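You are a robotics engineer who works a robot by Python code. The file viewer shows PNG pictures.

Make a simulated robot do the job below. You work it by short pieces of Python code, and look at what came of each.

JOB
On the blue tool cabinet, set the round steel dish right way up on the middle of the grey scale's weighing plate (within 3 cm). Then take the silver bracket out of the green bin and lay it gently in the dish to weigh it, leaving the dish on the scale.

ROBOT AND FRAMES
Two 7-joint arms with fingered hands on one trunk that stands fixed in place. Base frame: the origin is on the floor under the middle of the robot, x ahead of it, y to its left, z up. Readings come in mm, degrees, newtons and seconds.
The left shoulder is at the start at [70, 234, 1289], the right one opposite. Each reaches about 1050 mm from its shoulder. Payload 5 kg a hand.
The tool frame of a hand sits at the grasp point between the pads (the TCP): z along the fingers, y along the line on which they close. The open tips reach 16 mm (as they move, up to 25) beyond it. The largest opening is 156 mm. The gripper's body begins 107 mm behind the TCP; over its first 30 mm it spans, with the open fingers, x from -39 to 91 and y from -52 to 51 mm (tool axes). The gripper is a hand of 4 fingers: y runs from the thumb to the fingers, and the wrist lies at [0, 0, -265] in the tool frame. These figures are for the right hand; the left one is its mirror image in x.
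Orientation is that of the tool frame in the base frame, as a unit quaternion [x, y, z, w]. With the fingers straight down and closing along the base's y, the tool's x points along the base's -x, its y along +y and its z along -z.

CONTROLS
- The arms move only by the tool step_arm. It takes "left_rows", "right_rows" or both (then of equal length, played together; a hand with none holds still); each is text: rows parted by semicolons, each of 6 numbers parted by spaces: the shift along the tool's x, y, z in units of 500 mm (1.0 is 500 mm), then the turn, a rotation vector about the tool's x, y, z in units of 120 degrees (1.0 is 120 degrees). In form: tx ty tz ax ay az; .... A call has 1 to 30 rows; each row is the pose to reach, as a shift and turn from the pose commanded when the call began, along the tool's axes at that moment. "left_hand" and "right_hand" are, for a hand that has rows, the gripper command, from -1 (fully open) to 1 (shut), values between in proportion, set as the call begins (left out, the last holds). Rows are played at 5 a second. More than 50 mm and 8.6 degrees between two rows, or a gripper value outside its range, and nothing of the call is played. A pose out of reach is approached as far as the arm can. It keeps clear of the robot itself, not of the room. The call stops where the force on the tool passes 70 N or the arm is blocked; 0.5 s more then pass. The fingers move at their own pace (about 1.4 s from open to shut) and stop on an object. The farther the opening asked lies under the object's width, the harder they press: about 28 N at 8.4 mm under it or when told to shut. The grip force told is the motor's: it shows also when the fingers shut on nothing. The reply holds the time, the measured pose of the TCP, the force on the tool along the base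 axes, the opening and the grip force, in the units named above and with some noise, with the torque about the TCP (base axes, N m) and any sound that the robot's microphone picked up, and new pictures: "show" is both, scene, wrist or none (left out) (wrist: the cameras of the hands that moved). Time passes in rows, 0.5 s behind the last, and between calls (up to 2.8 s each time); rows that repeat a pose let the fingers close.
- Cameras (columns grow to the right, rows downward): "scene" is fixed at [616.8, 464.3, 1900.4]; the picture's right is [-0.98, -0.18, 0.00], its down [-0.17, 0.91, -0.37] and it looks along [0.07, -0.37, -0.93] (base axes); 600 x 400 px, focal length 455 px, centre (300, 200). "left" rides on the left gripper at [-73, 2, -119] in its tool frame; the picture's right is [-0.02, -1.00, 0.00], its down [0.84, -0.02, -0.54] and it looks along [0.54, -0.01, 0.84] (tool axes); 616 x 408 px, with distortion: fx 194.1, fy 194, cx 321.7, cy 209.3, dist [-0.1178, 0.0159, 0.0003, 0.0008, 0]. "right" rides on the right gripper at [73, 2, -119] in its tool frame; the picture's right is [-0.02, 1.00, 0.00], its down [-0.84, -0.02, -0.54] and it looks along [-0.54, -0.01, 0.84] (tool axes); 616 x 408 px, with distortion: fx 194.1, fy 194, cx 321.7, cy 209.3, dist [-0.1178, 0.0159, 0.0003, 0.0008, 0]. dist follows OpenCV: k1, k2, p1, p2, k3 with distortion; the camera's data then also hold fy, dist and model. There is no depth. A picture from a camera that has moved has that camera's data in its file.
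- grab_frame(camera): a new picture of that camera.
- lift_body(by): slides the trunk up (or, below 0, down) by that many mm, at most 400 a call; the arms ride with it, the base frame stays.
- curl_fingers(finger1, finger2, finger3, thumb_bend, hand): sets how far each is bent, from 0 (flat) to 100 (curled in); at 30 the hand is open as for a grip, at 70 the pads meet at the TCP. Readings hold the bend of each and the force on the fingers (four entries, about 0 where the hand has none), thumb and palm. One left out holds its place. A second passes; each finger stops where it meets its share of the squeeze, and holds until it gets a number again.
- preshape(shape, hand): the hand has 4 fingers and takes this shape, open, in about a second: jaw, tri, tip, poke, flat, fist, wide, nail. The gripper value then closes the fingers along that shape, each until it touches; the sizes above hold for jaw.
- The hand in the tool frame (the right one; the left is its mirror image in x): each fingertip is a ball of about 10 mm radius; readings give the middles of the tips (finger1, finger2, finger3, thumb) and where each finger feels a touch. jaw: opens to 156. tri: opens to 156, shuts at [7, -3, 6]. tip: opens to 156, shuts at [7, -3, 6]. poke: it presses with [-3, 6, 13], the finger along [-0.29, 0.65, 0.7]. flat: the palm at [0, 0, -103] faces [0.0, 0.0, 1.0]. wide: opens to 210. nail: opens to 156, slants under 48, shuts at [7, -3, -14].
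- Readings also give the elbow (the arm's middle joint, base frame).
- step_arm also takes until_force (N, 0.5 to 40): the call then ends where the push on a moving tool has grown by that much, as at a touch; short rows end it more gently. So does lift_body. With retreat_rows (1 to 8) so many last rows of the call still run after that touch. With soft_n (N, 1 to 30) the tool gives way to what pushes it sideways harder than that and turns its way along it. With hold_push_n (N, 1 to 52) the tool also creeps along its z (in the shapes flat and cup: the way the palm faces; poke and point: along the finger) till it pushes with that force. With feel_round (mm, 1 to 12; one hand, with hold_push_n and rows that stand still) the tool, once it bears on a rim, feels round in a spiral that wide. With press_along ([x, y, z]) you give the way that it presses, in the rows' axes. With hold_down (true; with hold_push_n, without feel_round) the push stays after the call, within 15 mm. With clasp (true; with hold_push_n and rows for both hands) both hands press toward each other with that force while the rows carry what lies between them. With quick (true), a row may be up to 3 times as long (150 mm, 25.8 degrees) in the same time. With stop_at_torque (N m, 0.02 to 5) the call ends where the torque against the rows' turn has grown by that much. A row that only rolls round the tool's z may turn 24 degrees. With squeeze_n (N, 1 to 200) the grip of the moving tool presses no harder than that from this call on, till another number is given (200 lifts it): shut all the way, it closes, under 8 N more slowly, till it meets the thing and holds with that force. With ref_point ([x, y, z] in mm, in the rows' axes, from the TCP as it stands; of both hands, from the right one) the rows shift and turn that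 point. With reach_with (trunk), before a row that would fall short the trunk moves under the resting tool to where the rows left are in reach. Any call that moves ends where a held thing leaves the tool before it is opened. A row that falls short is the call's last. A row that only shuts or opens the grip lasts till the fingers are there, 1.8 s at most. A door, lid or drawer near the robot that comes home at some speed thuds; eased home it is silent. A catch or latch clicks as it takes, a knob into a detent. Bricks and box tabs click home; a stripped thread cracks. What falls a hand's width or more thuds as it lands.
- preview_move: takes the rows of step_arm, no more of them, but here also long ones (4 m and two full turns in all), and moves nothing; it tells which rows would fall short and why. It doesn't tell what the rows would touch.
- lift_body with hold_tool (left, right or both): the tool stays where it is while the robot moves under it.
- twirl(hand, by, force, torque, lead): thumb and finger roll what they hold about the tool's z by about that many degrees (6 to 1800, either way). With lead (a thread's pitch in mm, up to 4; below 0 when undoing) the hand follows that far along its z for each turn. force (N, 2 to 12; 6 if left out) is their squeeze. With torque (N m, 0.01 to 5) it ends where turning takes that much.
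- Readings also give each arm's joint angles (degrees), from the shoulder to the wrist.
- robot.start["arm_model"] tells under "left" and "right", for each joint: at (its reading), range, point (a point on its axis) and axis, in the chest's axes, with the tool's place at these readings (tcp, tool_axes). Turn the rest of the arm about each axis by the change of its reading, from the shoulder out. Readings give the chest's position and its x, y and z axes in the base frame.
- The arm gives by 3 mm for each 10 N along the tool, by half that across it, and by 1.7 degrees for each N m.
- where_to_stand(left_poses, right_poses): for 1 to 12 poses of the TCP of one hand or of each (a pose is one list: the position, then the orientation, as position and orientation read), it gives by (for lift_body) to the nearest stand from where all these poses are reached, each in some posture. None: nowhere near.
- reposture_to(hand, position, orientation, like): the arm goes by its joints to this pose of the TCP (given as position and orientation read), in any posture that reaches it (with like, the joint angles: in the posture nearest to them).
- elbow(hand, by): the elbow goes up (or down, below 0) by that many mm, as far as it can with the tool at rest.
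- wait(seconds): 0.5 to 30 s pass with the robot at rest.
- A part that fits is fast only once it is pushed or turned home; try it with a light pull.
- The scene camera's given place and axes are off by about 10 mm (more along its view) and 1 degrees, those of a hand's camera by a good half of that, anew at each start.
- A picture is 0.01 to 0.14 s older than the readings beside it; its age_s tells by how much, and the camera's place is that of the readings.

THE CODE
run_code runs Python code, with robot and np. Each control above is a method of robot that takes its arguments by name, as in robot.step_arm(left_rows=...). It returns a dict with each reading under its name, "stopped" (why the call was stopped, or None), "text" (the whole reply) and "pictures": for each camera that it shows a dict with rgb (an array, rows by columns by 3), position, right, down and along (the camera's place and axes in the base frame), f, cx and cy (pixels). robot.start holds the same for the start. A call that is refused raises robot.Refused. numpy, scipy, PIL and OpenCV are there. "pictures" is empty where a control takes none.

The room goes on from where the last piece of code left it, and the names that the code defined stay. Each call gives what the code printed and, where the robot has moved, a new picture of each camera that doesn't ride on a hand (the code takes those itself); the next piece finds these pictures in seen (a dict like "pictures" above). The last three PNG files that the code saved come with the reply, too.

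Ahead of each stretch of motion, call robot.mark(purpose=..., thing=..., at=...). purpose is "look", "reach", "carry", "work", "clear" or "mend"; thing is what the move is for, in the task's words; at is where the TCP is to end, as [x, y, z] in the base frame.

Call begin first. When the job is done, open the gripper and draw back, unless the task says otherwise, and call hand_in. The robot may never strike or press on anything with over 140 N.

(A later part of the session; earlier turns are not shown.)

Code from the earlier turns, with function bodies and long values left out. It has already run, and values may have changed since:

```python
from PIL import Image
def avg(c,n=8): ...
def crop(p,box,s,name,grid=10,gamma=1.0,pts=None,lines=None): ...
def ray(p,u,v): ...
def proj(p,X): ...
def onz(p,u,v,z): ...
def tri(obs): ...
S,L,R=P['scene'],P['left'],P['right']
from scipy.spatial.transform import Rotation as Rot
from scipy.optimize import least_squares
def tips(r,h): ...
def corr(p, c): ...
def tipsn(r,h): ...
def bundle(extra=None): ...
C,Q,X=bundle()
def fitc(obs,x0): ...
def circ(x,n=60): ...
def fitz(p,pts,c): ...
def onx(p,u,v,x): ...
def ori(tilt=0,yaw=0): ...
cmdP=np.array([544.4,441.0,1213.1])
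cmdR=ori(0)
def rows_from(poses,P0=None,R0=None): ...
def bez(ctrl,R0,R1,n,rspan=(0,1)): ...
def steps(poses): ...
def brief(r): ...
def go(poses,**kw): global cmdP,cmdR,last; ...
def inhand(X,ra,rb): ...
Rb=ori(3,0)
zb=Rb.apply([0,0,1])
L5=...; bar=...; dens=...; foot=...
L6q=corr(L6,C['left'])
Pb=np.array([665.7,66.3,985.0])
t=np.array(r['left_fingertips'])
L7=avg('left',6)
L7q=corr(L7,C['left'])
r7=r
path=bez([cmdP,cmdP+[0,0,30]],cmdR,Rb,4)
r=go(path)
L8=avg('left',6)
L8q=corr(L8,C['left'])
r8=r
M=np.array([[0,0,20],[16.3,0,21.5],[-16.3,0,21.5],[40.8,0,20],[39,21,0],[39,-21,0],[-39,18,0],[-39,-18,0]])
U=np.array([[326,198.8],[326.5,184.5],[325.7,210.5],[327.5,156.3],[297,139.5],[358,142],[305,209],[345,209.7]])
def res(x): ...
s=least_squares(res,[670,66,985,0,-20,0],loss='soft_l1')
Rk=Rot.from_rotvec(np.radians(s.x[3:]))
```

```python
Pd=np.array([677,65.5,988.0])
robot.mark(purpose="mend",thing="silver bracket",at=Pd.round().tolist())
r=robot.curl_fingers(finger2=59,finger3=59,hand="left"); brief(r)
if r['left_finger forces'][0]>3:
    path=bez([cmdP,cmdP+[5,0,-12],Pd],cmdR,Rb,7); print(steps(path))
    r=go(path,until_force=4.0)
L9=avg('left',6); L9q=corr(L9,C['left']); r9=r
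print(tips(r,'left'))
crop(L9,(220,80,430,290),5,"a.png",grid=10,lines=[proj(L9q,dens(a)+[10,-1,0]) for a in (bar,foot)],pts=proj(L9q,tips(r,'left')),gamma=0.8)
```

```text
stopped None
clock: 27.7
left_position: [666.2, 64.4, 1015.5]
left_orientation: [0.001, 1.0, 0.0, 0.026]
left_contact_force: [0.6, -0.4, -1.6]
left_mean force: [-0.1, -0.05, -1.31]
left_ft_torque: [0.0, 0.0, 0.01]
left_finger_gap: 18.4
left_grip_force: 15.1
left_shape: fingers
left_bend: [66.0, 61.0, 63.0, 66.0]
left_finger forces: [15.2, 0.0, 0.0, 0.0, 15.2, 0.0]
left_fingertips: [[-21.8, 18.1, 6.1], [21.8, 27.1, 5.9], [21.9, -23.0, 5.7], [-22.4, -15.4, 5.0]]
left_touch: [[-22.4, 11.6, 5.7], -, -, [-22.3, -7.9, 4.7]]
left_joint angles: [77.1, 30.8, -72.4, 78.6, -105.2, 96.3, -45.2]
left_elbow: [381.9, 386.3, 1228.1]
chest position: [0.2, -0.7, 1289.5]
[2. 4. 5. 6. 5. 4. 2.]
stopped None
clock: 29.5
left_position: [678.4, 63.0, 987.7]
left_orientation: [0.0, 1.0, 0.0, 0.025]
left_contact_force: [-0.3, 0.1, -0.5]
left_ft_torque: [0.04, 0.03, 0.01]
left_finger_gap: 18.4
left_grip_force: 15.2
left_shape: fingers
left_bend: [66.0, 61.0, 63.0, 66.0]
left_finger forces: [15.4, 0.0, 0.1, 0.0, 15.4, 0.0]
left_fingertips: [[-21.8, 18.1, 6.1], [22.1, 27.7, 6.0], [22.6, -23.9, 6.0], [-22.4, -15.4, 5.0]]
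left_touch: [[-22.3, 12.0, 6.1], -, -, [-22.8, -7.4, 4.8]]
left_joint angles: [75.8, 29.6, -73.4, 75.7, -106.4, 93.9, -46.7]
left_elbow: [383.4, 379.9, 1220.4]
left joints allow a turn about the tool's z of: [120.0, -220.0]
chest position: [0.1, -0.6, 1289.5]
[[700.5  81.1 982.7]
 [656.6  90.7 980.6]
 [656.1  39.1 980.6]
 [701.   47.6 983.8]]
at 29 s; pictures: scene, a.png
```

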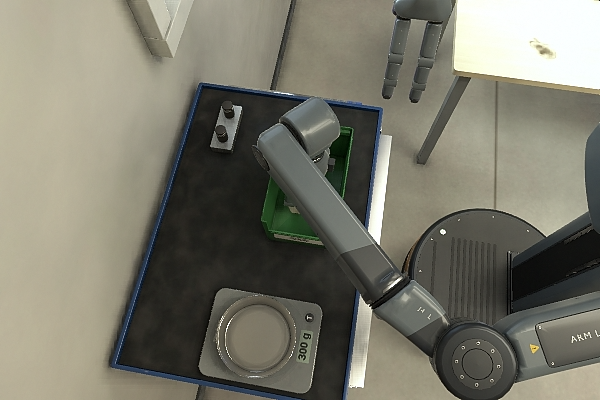

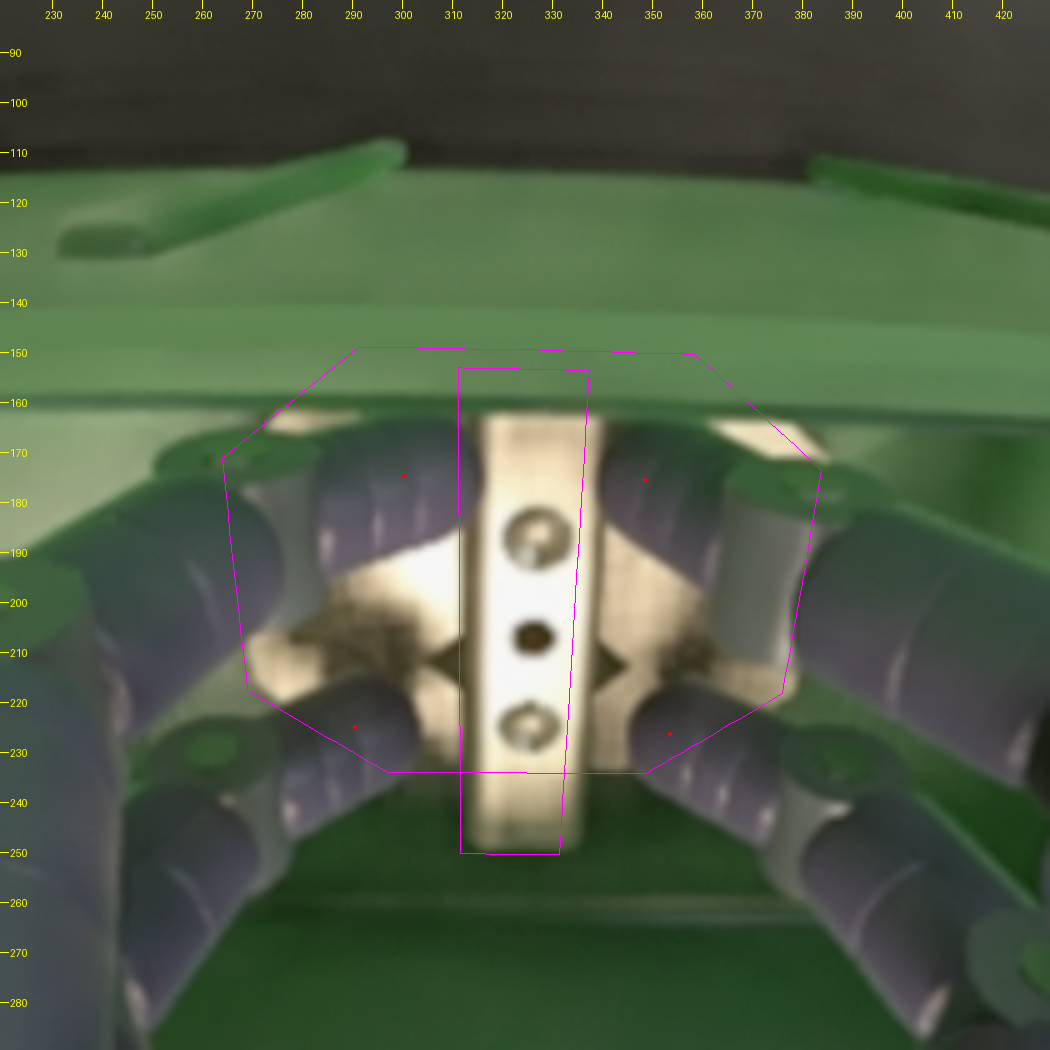

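```python
cb=onz(L9q,326,207,986); print('bracket middle',cb)
Rb2=ori(1,0); Pb2=np.array([cb[0]-15.5,cb[1]+0.5,984.6])
robot.mark(purpose="mend",thing="silver bracket",at=Pb2.round().tolist())
path=[(cmdP,cmdR),(cmdP,cmdR)]+bez([cmdP,[Pb2[0]+3,Pb2[1],988],Pb2],cmdR,Rb2,5)
r=go(path,left_hand=0.6,until_force=4.0)
L10=avg('left',6); L10q=corr(L10,C['left']); r10=r
print(tips(r,'left')-[cb[0],cb[1],966])
off=np.r_[cb[:2]-[666,66.2],0]
crop(L10,(220,80,430,290),5,"a.png",grid=10,lines=[proj(L10q,dens(a)+off) for a in (bar,foot)],pts=proj(L10q,tips(r,'left')),gamma=0.8)
```

```text
bracket middle [676.9  62.5 986. ]
stopped None
clock: 32.2
left_position: [663.3, 60.5, 985.1]
left_orientation: [0.001, 1.0, 0.0, 0.01]
left_contact_force: [-0.1, 0.1, 1.0]
left_ft_torque: [-0.02, -0.03, -0.03]
left_finger_gap: 43.7
left_grip_force: 0.1
left_shape: wide
left_bend: [59.0, 59.0, 59.0, 59.0]
left_finger forces: [0.1, 0.0, 0.0, 0.0, 0.0, 0.1]
left_fingertips: [[-22.0, 29.6, 6.0], [22.4, 29.9, 5.9], [22.3, -30.6, 6.2], [-21.8, -29.6, 6.0]]
left_joint angles: [75.2, 29.9, -73.5, 77.0, -105.3, 95.0, -45.7]
left_elbow: [382.8, 380.9, 1219.0]
left joints allow a turn about the tool's z of: [120.0, -220.0]
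chest position: [0.2, -1.0, 1289.5]
[[  8.6  27.5  13.5]
 [-35.8  27.9  12.8]
 [-35.8 -32.6  12.5]
 [  8.2 -31.7  13.5]]
at 32 s; pictures: scene, a.png
```

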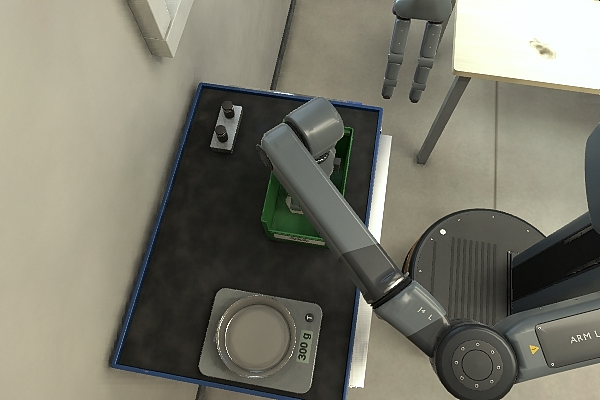

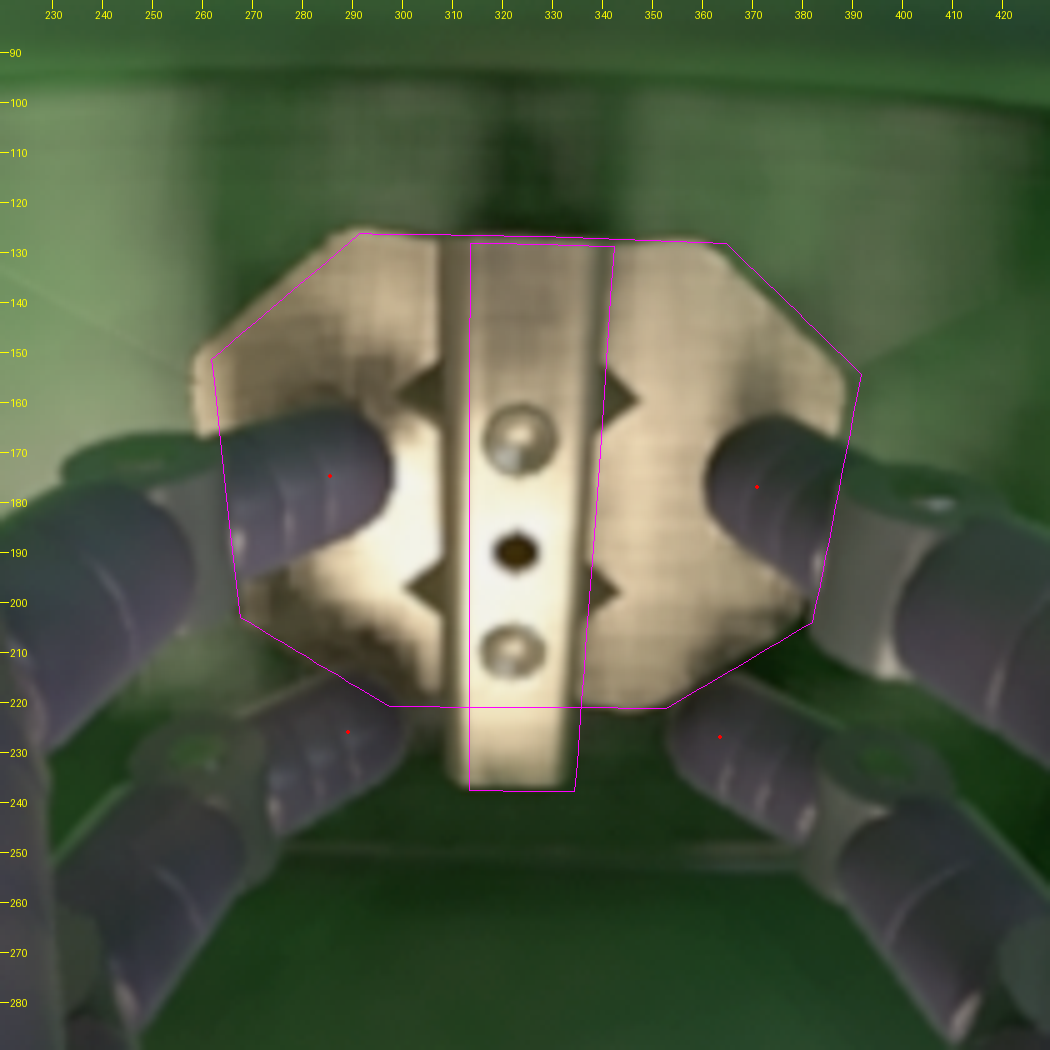

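```python
cb=onz(L10q,322.6,190,986); print('bracket middle',cb,'tcp',r10['left_position'])
Pb3=cmdP+[-1.8,3.3,-0.5]
robot.mark(purpose="mend",thing="silver bracket",at=Pb3.round().tolist())
r=go([(Pb3,cmdR)])
print(tips(r,'left')-[cb[0],cb[1],966])
r=go([(Pb3,cmdR)],left_hand=1,squeeze_n=18)
print(tips(r,'left')-[cb[0],cb[1],966])
L11=avg('left',6); L11q=corr(L11,C['left']); r11=r
off=np.r_[cb[:2]-[666,66.2],0]
crop(L11,(220,80,430,290),5,"a.png",grid=10,lines=[proj(L11q,dens(a)+off) for a in (bar,foot)],pts=proj(L11q,tips(r,'left')),gamma=0.8)
```

```text
bracket middle [677.4  64.3 986. ] tcp [663.3, 60.5, 985.1]
stopped None
clock: 32.8
left_position: [660.4, 65.1, 985.5]
left_orientation: [0.001, 1.0, -0.001, 0.011]
left_contact_force: [0.2, 0.3, 0.2]
left_ft_torque: [-0.02, 0.01, -0.03]
left_finger_gap: 43.7
left_grip_force: 0.1
left_shape: wide
left_bend: [59.0, 59.0, 59.0, 59.0]
left_finger forces: [0.0, 0.1, 0.0, 0.1, 0.0, 0.1]
left_fingertips: [[-22.0, 29.6, 6.0], [22.4, 29.9, 5.9], [22.3, -30.6, 6.2], [-21.8, -29.6, 6.0]]
left_joint angles: [75.0, 30.8, -73.4, 77.9, -105.3, 94.9, -45.6]
left_elbow: [378.4, 385.7, 1216.8]
left joints allow a turn about the tool's z of: [120.0, -220.0]
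chest position: [-0.0, -0.6, 1289.5]
[[  5.2  30.3  13.9]
 [-39.2  30.7  13. ]
 [-39.2 -29.8  12.9]
 [  4.9 -28.9  14. ]]
stopped None
clock: 34.9
left_position: [660.4, 64.7, 985.1]
left_orientation: [0.001, 1.0, -0.001, 0.01]
left_contact_force: [0.5, -0.7, 0.2]
left_mean force: [-0.02, 0.11, 0.28]
left_ft_torque: [-0.01, 0.05, 0.0]
left_finger_gap: 17.6
left_grip_force: 17.5
left_shape: wide
left_bend: [67.0, 67.0, 67.0, 65.0]
left_finger forces: [14.5, 15.3, 15.5, 0.1, 14.1, 0.0]
left_fingertips: [[-22.0, 16.7, 6.1], [21.9, 15.4, 6.4], [22.7, -17.1, 5.6], [-22.4, -17.7, 5.1]]
left_touch: [[-22.1, 8.4, 6.0], [22.4, 10.3, 6.0], [22.4, -10.3, 6.5], [-21.6, -11.4, 4.5]]
left_joint angles: [75.0, 30.7, -73.4, 77.8, -105.3, 94.9, -45.6]
left_elbow: [378.4, 385.7, 1216.8]
left joints allow a turn about the tool's z of: [120.0, -220.0]
chest position: [0.1, -0.7, 1289.5]
[[  5.2  17.   13.4]
 [-38.7  15.8  12.2]
 [-39.6 -16.7  13.1]
 [  5.5 -17.4  14.5]]
at 35 s; pictures: scene, a.png
```

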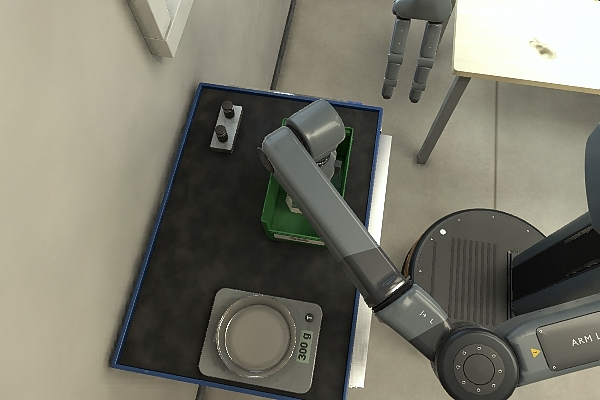

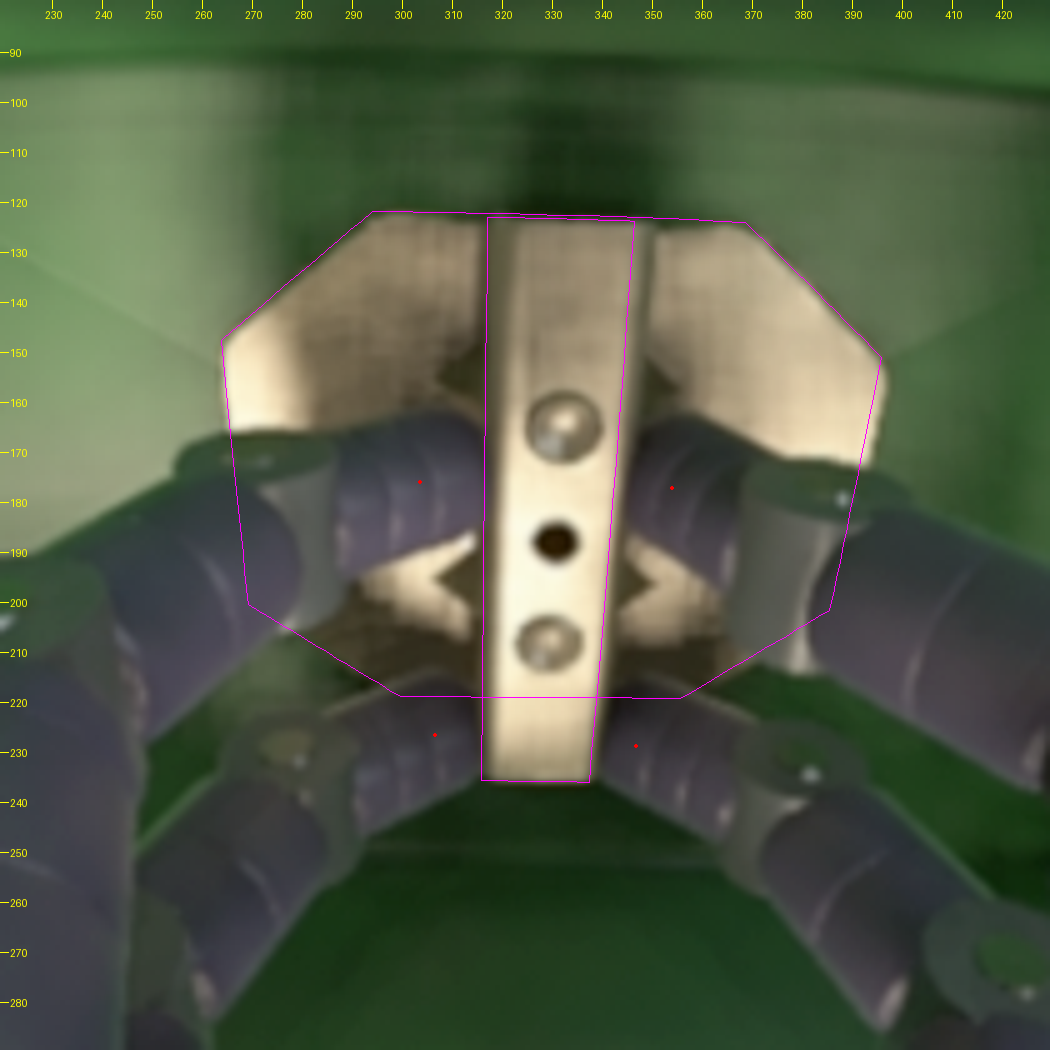

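```python
cb=onz(L11q,330.6,187.7,986); dxy=cb[:2]-np.array(r11['left_position'][:2]); print(cb,dxy)
Pl=np.array([713-dxy[0],386.7-dxy[1],1004.0])
P0=cmdP.copy()
path=bez([P0,P0+[-3,0,170],[660,90,1190],[Pl[0]-2,Pl[1]+5,1150],[Pl[0],Pl[1],1130],Pl+[0,0,20]],cmdR,cmdR,21)
print(steps(path)); print(np.array([p for p,_ in path]))
pv=robot.preview_move(left_rows=rows_from(path+[(Pl,cmdR)]))['text']; print(pv)
if pv.startswith('every row'):
    robot.mark(purpose="carry",thing="silver bracket",at=Pl.round().tolist())
    r=go(path)
    L12=avg('left',6); L12q=corr(L12,C['left']); r12=r
    off=np.r_[cb[:2]-[666,66.2],0]
    print('hole',inhand(np.r_[cb[:2],986],r11,r12))
    crop(L12,(190,50,460,300),4,"a.png",grid=10,lines=[proj(L11q,dens(a)+off) for a in (bar,foot)]+[proj(L12q,circ([713,386.7,1023,75])),proj(L12q,circ([713,386.7,982,52]))],gamma=0.9)
```

```text
[677.1  62.9 986. ] [16.7 -1.8]
[ 8. 13. 17. 21. 24. 27. 30. 32. 34. 35. 35. 35. 34. 32. 30. 27. 24. 21.
 17. 13.  8.]
[[ 659.5   66.3  992.4]
 [ 659.3   66.5 1005. ]
 [ 659.1   67.1 1021.7]
 [ 658.9   68.8 1042.3]
 [ 659.    72.9 1066.1]
 [ 659.7   82.  1091.9]
 [ 661.4   99.4 1116.2]
 [ 664.2  125.6 1134.5]
 [ 667.8  157.3 1145.5]
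 [ 671.7  191.5 1150.6]
 [ 675.8  226.3 1151.3]
 [ 679.9  260.7 1148.6]
 [ 683.8  293.8 1142.8]
 [ 687.6  324.5 1133.6]
 [ 691.   351.3 1120.6]
 [ 693.7  371.8 1102.9]
 [ 695.3  383.3 1081.8]
 [ 696.   387.4 1061.6]
 [ 696.2  388.4 1044.9]
 [ 696.3  388.5 1032.3]
 [ 696.3  388.5 1024. ]]
every row is in reach
left fingertips at the last pose, as now bent (base frame): [[719.0, 403.0, 1000.0], [675.0, 403.0, 999.0], [675.0, 370.0, 999.0], [719.0, 370.0, 1001.0]]
stopped None
clock: 39.6
left_position: [697.9, 386.3, 1024.5]
left_orientation: [0.001, 1.0, -0.001, 0.01]
left_contact_force: [0.1, 0.2, -0.6]
left_ft_torque: [0.0, 0.0, 0.04]
left_finger_gap: 17.7
left_grip_force: 17.7
left_shape: wide
left_bend: [67.0, 67.0, 67.0, 65.0]
left_finger forces: [14.2, 15.4, 15.7, 0.0, 14.0, 0.0]
left_fingertips: [[-22.0, 16.7, 6.1], [21.9, 15.4, 6.4], [22.7, -17.1, 5.6], [-22.4, -17.7, 5.1]]
left_touch: [[-21.6, 9.6, 5.5], [21.7, 9.7, 6.6], [21.9, -10.4, 6.1], [-22.2, -10.1, 4.5]]
left_joint angles: [79.2, 56.7, -73.4, 70.2, -98.4, 94.0, -77.8]
left_elbow: [286.8, 510.5, 1255.8]
left joints allow a turn about the tool's z of: [90.0, -250.0]
chest position: [1.2, 0.1, 1288.3]
hole [ 714.6  384.5 1025.4]
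at 40 s; pictures: scene, a.png
```

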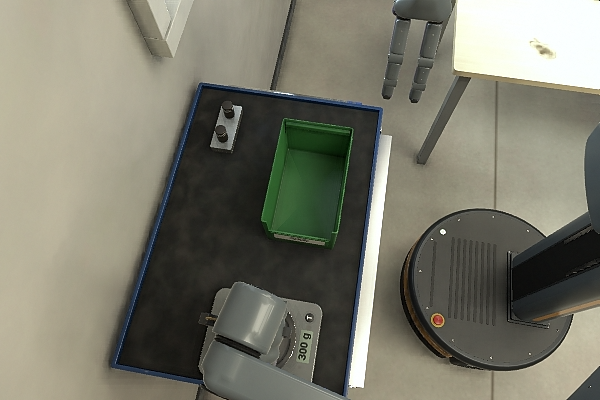

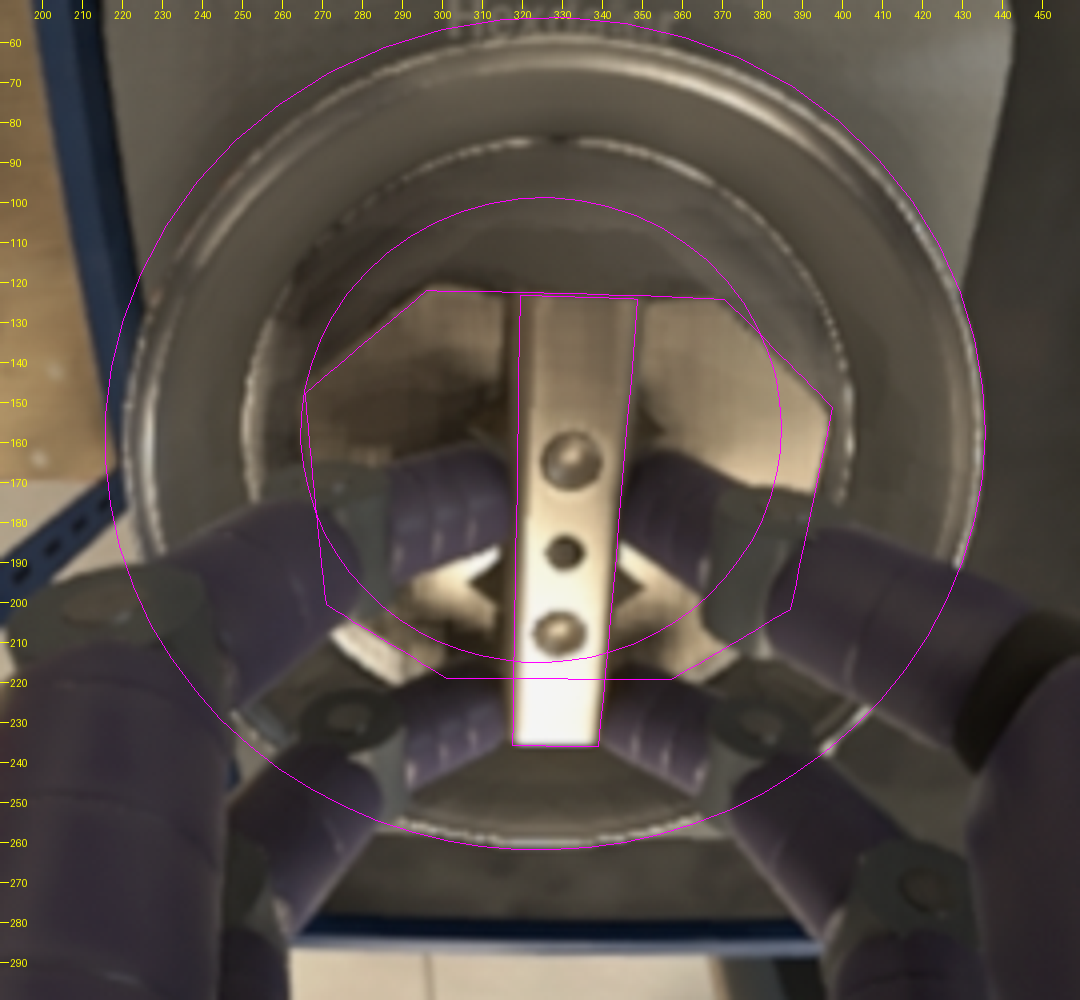

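```python
Pl=np.array([694.6,388.5,1004.0])
robot.mark(purpose="carry",thing="silver bracket",at=Pl.round().tolist())
path=[(np.array([Pl[0],Pl[1],z]),cmdR) for z in [1019.5,1015,1011.5,1009,1007,1005,1003,1001,999]]
r=go(path,until_force=2.0)
L13=avg('left',6); L13q=corr(L13,C['left']); r13=r
S13=avg('scene',4)
print('hole',inhand(np.r_[cb[:2],986],r11,r13))
xt=r['left_position'][0]
for n,(u,v) in dict(DIPa=(276,229),DIPb=(380,230)).items(): print(n,onx(L13q,u,v,xt-22+11)-[712.5,386,0])
crop(L13,(190,50,460,300),4,"a.png",grid=10,lines=[proj(L13q,circ([712.5,386,1023,75]))],gamma=0.8)
crop(S13,(190,270,340,400),6,"b.png")
```

```text
stopped stopped in row 5 (left hand): the force on the tool changed by as much as was asked; the commanded pose now lies on the row's line, as far along as the tool got
clock: 41.0
left_position: [696.6, 385.1, 1012.8]
left_orientation: [0.001, 1.0, -0.001, 0.01]
left_contact_force: [0.9, 0.7, -2.4]
left_ft_torque: [0.0, 0.04, 0.0]
left_finger_gap: 17.7
left_grip_force: 17.8
left_shape: wide
left_bend: [67.0, 67.0, 66.0, 65.0]
left_finger forces: [14.4, 15.6, 16.0, 0.1, 14.2, 0.1]
left_fingertips: [[-22.0, 16.7, 6.1], [21.9, 15.4, 6.4], [22.7, -17.1, 5.6], [-22.4, -17.7, 5.1]]
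left_touch: [[-21.8, 8.8, 6.4], [22.0, 10.4, 5.5], [22.0, -9.9, 6.0], [-21.7, -11.1, 4.4]]
left_joint angles: [78.2, 56.8, -73.6, 70.3, -98.5, 92.9, -77.8]
left_elbow: [286.5, 515.4, 1253.1]
left joints allow a turn about the tool's z of: [90.0, -250.0]
chest position: [1.3, 0.2, 1288.2]
stopped in row 5 (left hand): the force on the tool changed by as much as was asked; the commanded pose now lies on the row's line, as far along as the tool got
hole [ 713.3  383.3 1013.7]
DIPa [ -26.9   36.5 1025.8]
DIPb [ -26.9  -36.9 1025.4]
at 41 s; pictures: scene, a.png, b.png
```

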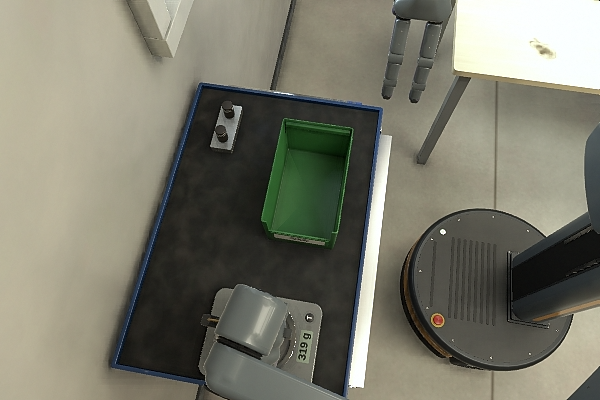

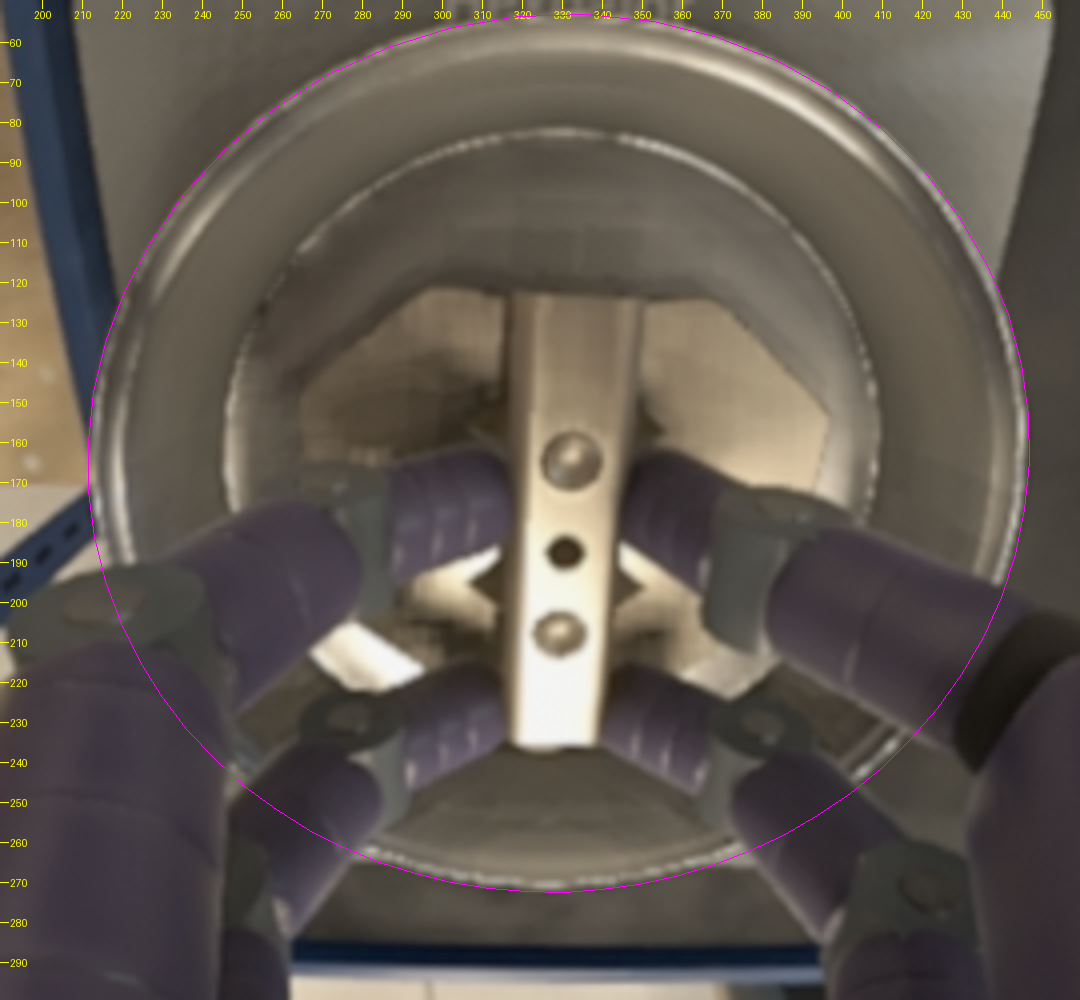

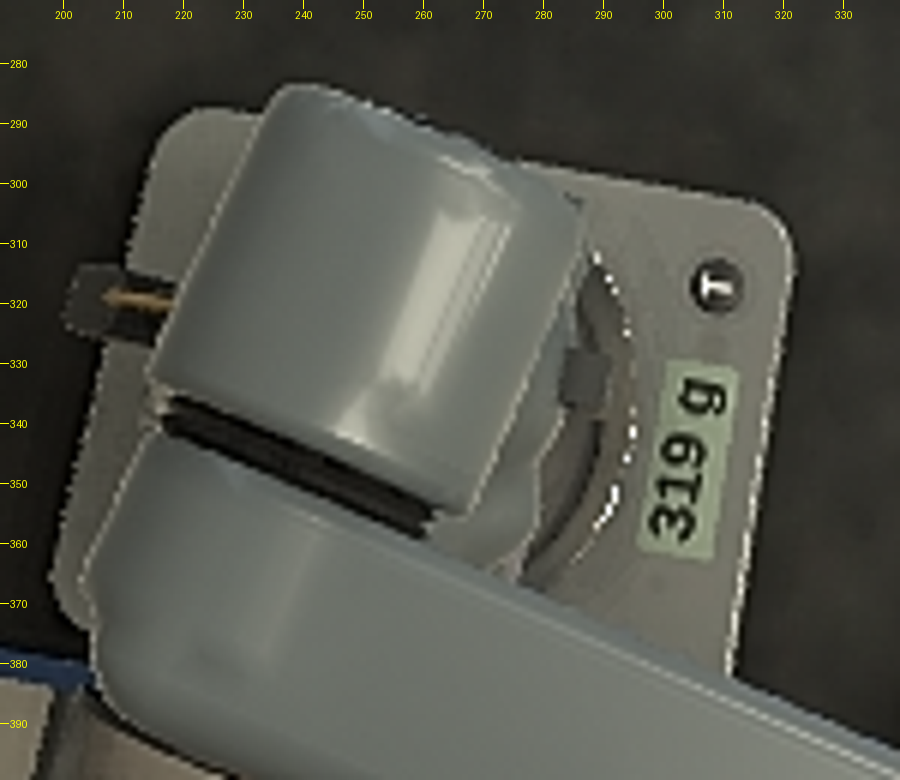

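```python
robot.mark(purpose="carry",thing="silver bracket",at=[696,388,1006])
P0=cmdP.copy()
path=[(P0+d,cmdR) for d in np.array([[-0.6,1.8,0],[-0.9,2.6,-1],[-0.9,2.6,-2.5],[-0.9,2.6,-4],[-0.9,2.6,-5.5],[-0.9,2.6,-7],[-0.9,2.6,-8.5],[-0.9,2.6,-10],[-0.9,2.6,-11.5]])]
r=go(path,until_force=2.0)
L14=avg('left',6); L14q=corr(L14,C['left']); r14=r
S14=avg('scene',4)
print('hole',inhand(np.r_[cb[:2],986],r11,r14))
crop(L14,(190,50,460,300),4,"a.png",grid=10,lines=[proj(L14q,circ([712.5,386,1023,75]))],gamma=0.8)
crop(S14,(190,270,340,400),6,"b.png")
```

```text
stopped stopped in row 4 (left hand): the force on the tool changed by as much as was asked; the commanded pose now lies on the row's line, as far along as the tool got
clock: 42.3
left_position: [694.7, 388.8, 1011.4]
left_orientation: [0.001, 1.0, -0.001, 0.01]
left_contact_force: [0.4, 0.3, -1.2]
left_ft_torque: [-0.03, 0.01, -0.01]
left_finger_gap: 18.0
left_grip_force: 17.9
left_shape: wide
left_bend: [67.0, 67.0, 67.0, 65.0]
left_finger forces: [14.7, 16.1, 16.7, 0.1, 14.2, 0.0]
left_fingertips: [[-22.0, 16.7, 6.1], [21.9, 15.4, 6.4], [22.7, -17.1, 5.6], [-22.4, -17.7, 5.1]]
left_touch: [[-21.6, 8.7, 6.0], [22.5, 9.9, 6.4], [22.3, -9.7, 5.6], [-21.5, -10.4, 4.6]]
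left_joint angles: [78.2, 57.1, -73.5, 70.6, -98.5, 92.8, -77.9]
left_elbow: [286.7, 510.8, 1250.7]
left joints allow a turn about the tool's z of: [90.0, -250.0]
chest position: [1.1, 0.1, 1288.2]
stopped in row 4 (left hand): the force on the tool changed by as much as was asked; the commanded pose now lies on the row's line, as far along as the tool got
hole [ 711.4  387.  1012.3]
at 42 s; pictures: scene, a.png, b.png
```

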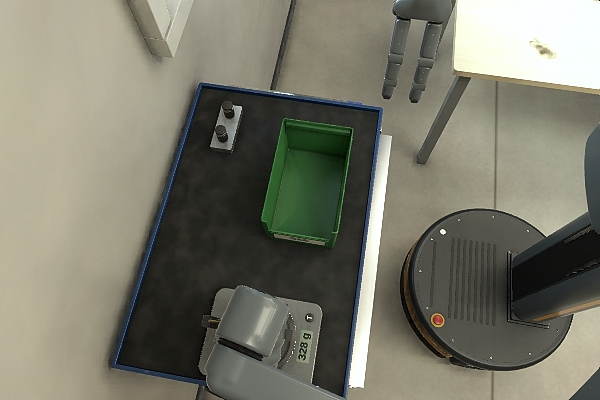

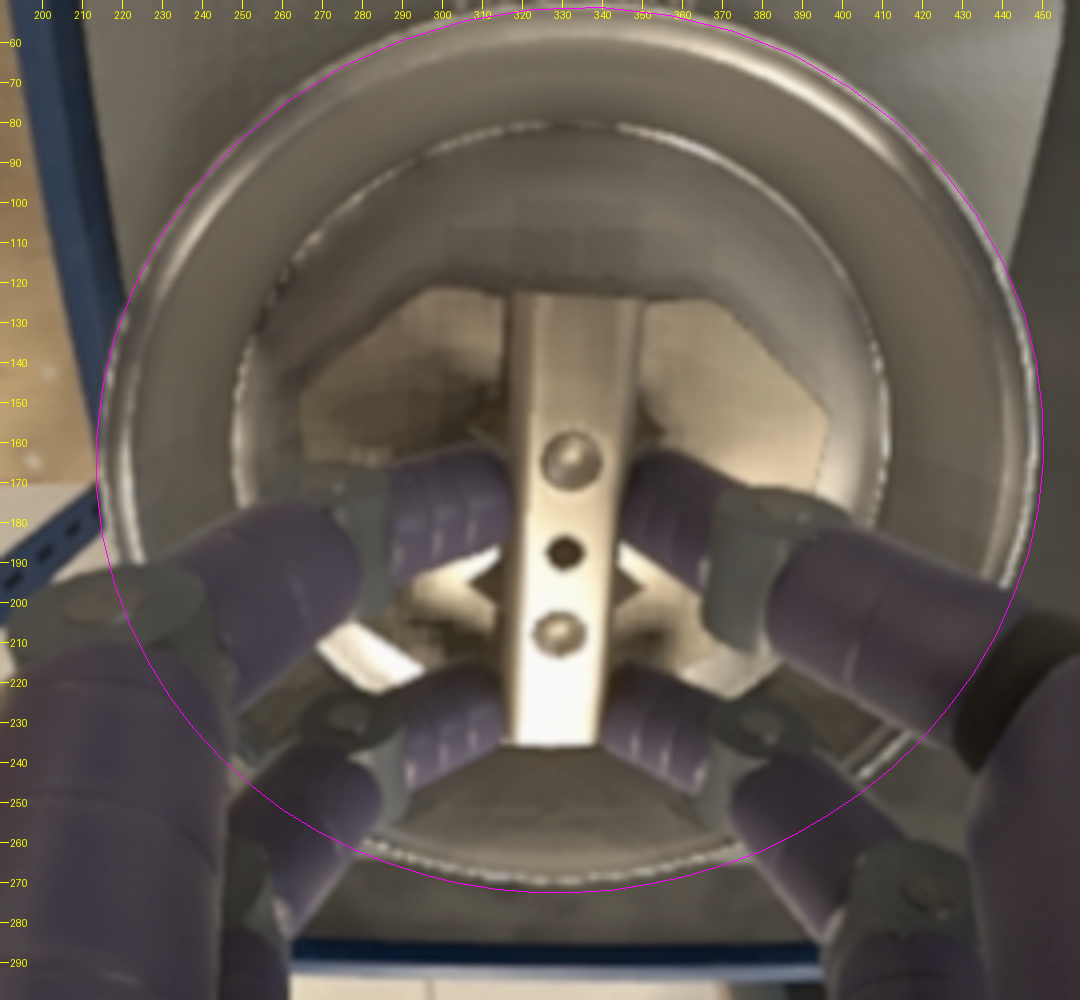

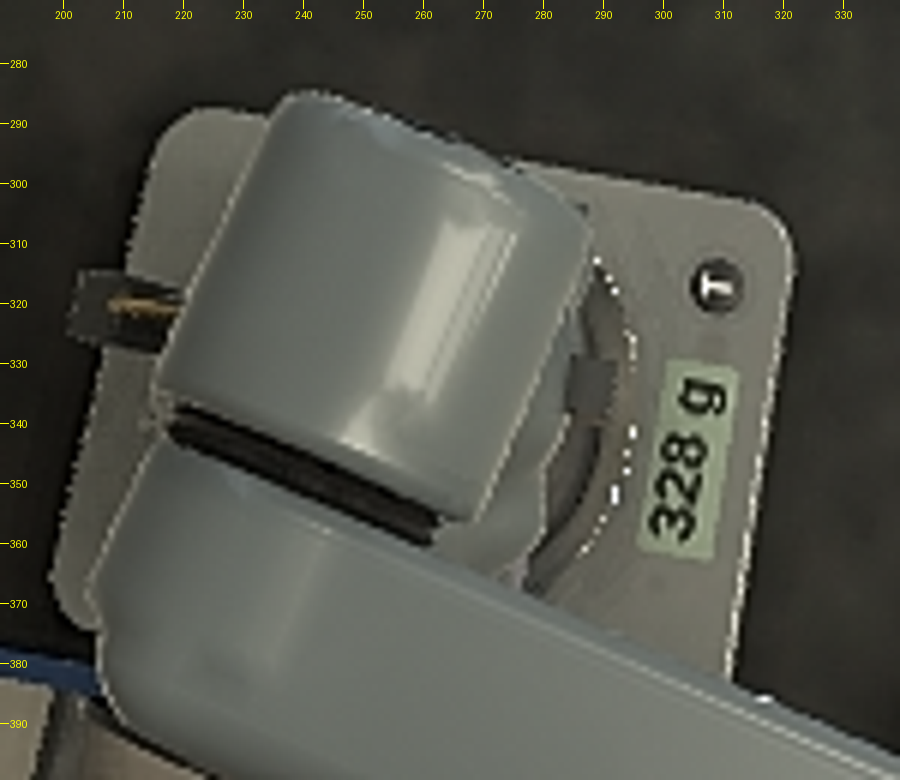

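```python
P0=cmdP.copy()
Pend=np.array([560,425,1190.])
robot.mark(purpose="clear",thing="silver bracket",at=Pend.round().tolist())
r=go([(P0,cmdR)],left_hand=0.69)
if max(r['left_finger forces'])<1:
    r=go(bez([P0,P0+[0,0,55]],cmdR,cmdR,5))
    path=bez([cmdP,cmdP+[0,0,80],Pend],cmdR,ori(0,0),9); print(steps(path))
    r=go(path,left_hand=-0.5)
S15=avg('scene',8); S15q=corr(S15,C['scene'])
crop(S15,(190,275,335,400),8,"b.png",lines=[proj(S15q,circ([713,386.5,1023,75]))],pts=proj(S15q,[[705.7,386,980]]))
L15=avg('left',6)
crop(L15,(230,0,616,200),3,"a.png",grid=20)
d=np.abs(S15['rgb'].astype(int)-S['rgb'].astype(int)).max(2); Image.fromarray(np.clip(d*4,0,255).astype(np.uint8)).resize((1200,800)).save("c.png")
```

```text
stopped None
clock: 43.4
left_position: [695.0, 389.3, 1012.1]
left_orientation: [0.001, 1.0, -0.001, 0.01]
left_contact_force: [0.8, -0.9, 0.4]
left_mean force: [0.5, -0.21, 0.03]
left_ft_torque: [0.02, 0.05, 0.0]
left_finger_gap: 33.2
left_grip_force: 0.0
left_shape: wide
left_bend: [62.0, 62.0, 62.0, 61.0]
left_finger forces: [0.1, 0.6, 0.1, 0.1, 0.0, 0.0]
left_fingertips: [[-22.4, 25.1, 6.6], [22.6, 25.1, 5.6], [22.2, -25.6, 6.4], [-21.8, -25.6, 6.1]]
left_touch: [-, [27.2, 52.3, -8.9], -, -]
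left_joint angles: [78.1, 57.2, -73.5, 70.5, -98.4, 92.8, -78.0]
left_elbow: [286.7, 510.8, 1250.7]
left joints allow a turn about the tool's z of: [90.0, -250.0]
chest position: [1.1, -0.2, 1288.3]
stopped None
clock: 44.9
left_position: [695.2, 388.1, 1066.4]
left_orientation: [0.001, 1.0, -0.001, 0.011]
left_contact_force: [0.9, -0.6, -0.1]
left_ft_torque: [0.0, 0.0, -0.01]
left_finger_gap: 33.6
left_grip_force: 0.0
left_shape: wide
left_bend: [62.0, 62.0, 62.0, 61.0]
left_finger forces: [0.0, 0.0, 0.0, 0.0, 0.0, 0.0]
left_fingertips: [[-22.4, 25.1, 6.6], [21.8, 26.4, 6.9], [22.2, -25.6, 6.4], [-21.8, -25.6, 6.1]]
left_joint angles: [82.2, 56.7, -72.0, 70.1, -98.3, 98.1, -78.0]
left_elbow: [288.6, 506.1, 1270.6]
left joints allow a turn about the tool's z of: [90.0, -250.0]
chest position: [1.0, 0.1, 1288.3]
[10. 18. 25. 30. 31. 30. 25. 19. 10.]
stopped None
clock: 47.1
left_position: [559.7, 425.4, 1190.8]
left_orientation: [0.001, 1.0, 0.002, 0.001]
left_contact_force: [-0.4, -0.1, 0.1]
left_ft_torque: [-0.01, 0.03, 0.02]
left_finger_gap: 155.6
left_grip_force: 0.1
left_shape: wide
left_bend: [30.0, 29.0, 30.0, 29.0]
left_finger forces: [0.0, 0.1, 0.0, 0.0, 0.0, 0.0]
left_fingertips: [[-21.9, 88.0, 6.2], [22.4, 88.6, 6.5], [21.6, -87.7, 6.2], [-22.6, -88.1, 6.6]]
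left_joint angles: [87.4, 74.8, -65.2, 91.0, -90.7, 112.2, -74.3]
left_elbow: [191.5, 565.4, 1297.0]
left joints allow a turn about the tool's z of: [90.0, -240.0]
chest position: [1.1, -0.0, 1288.3]
at 47 s; pictures: scene, b.png, a.png, c.png
```

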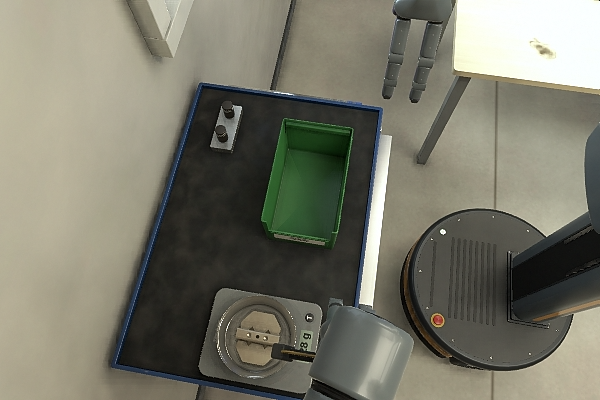

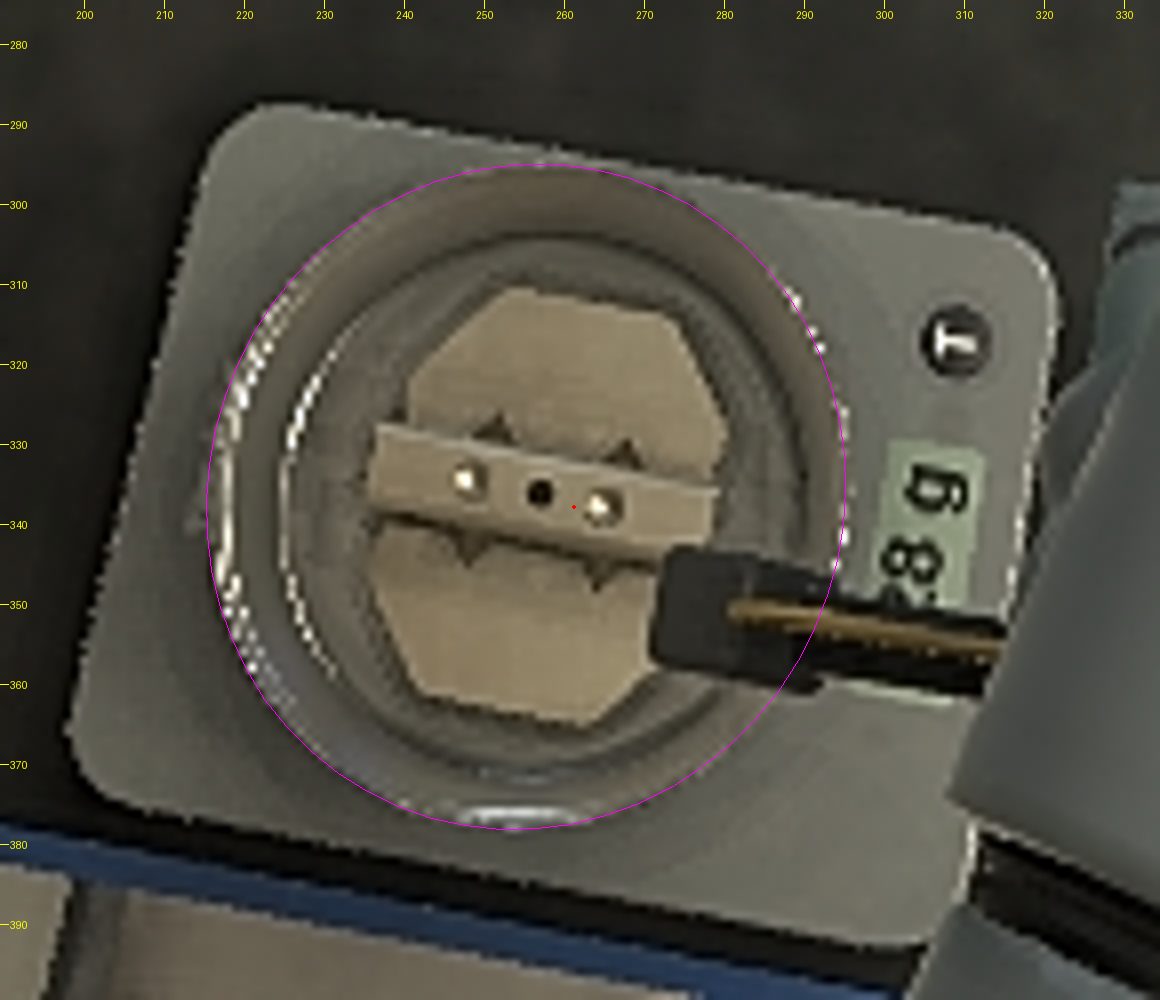

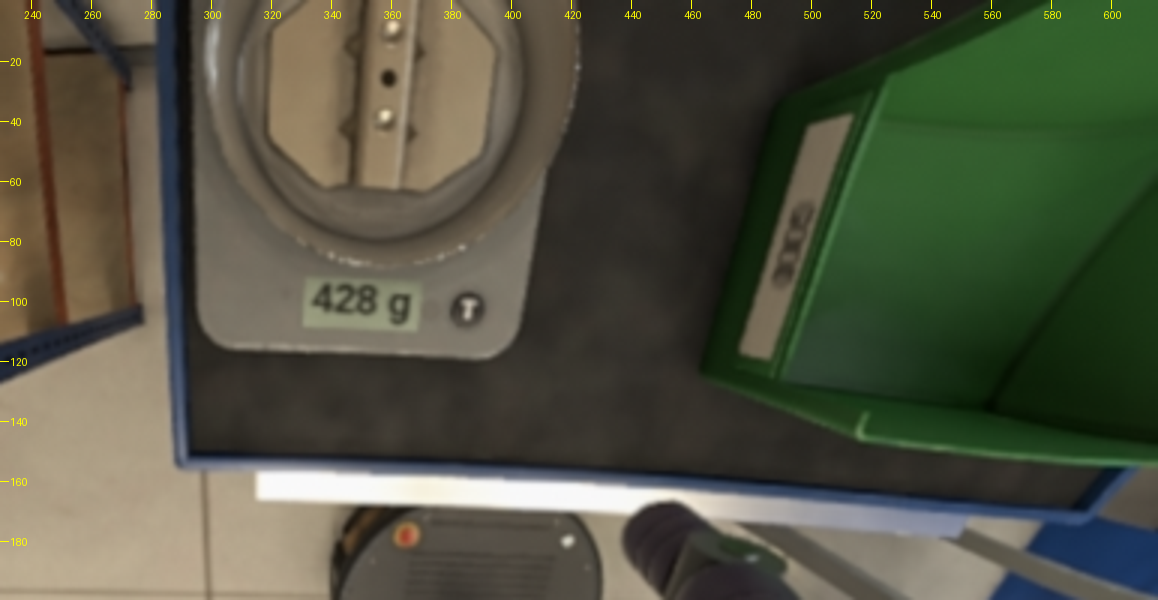

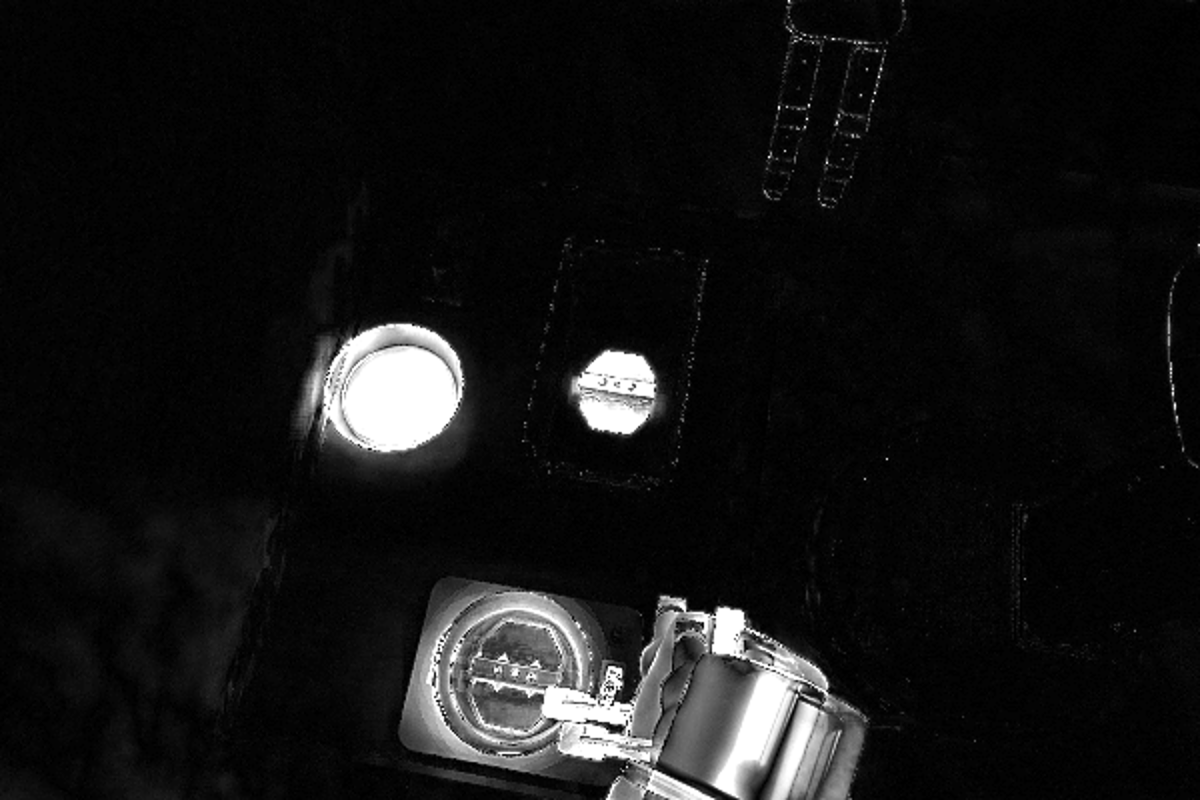

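Request:
hand_in()

```text
Handed in.
```

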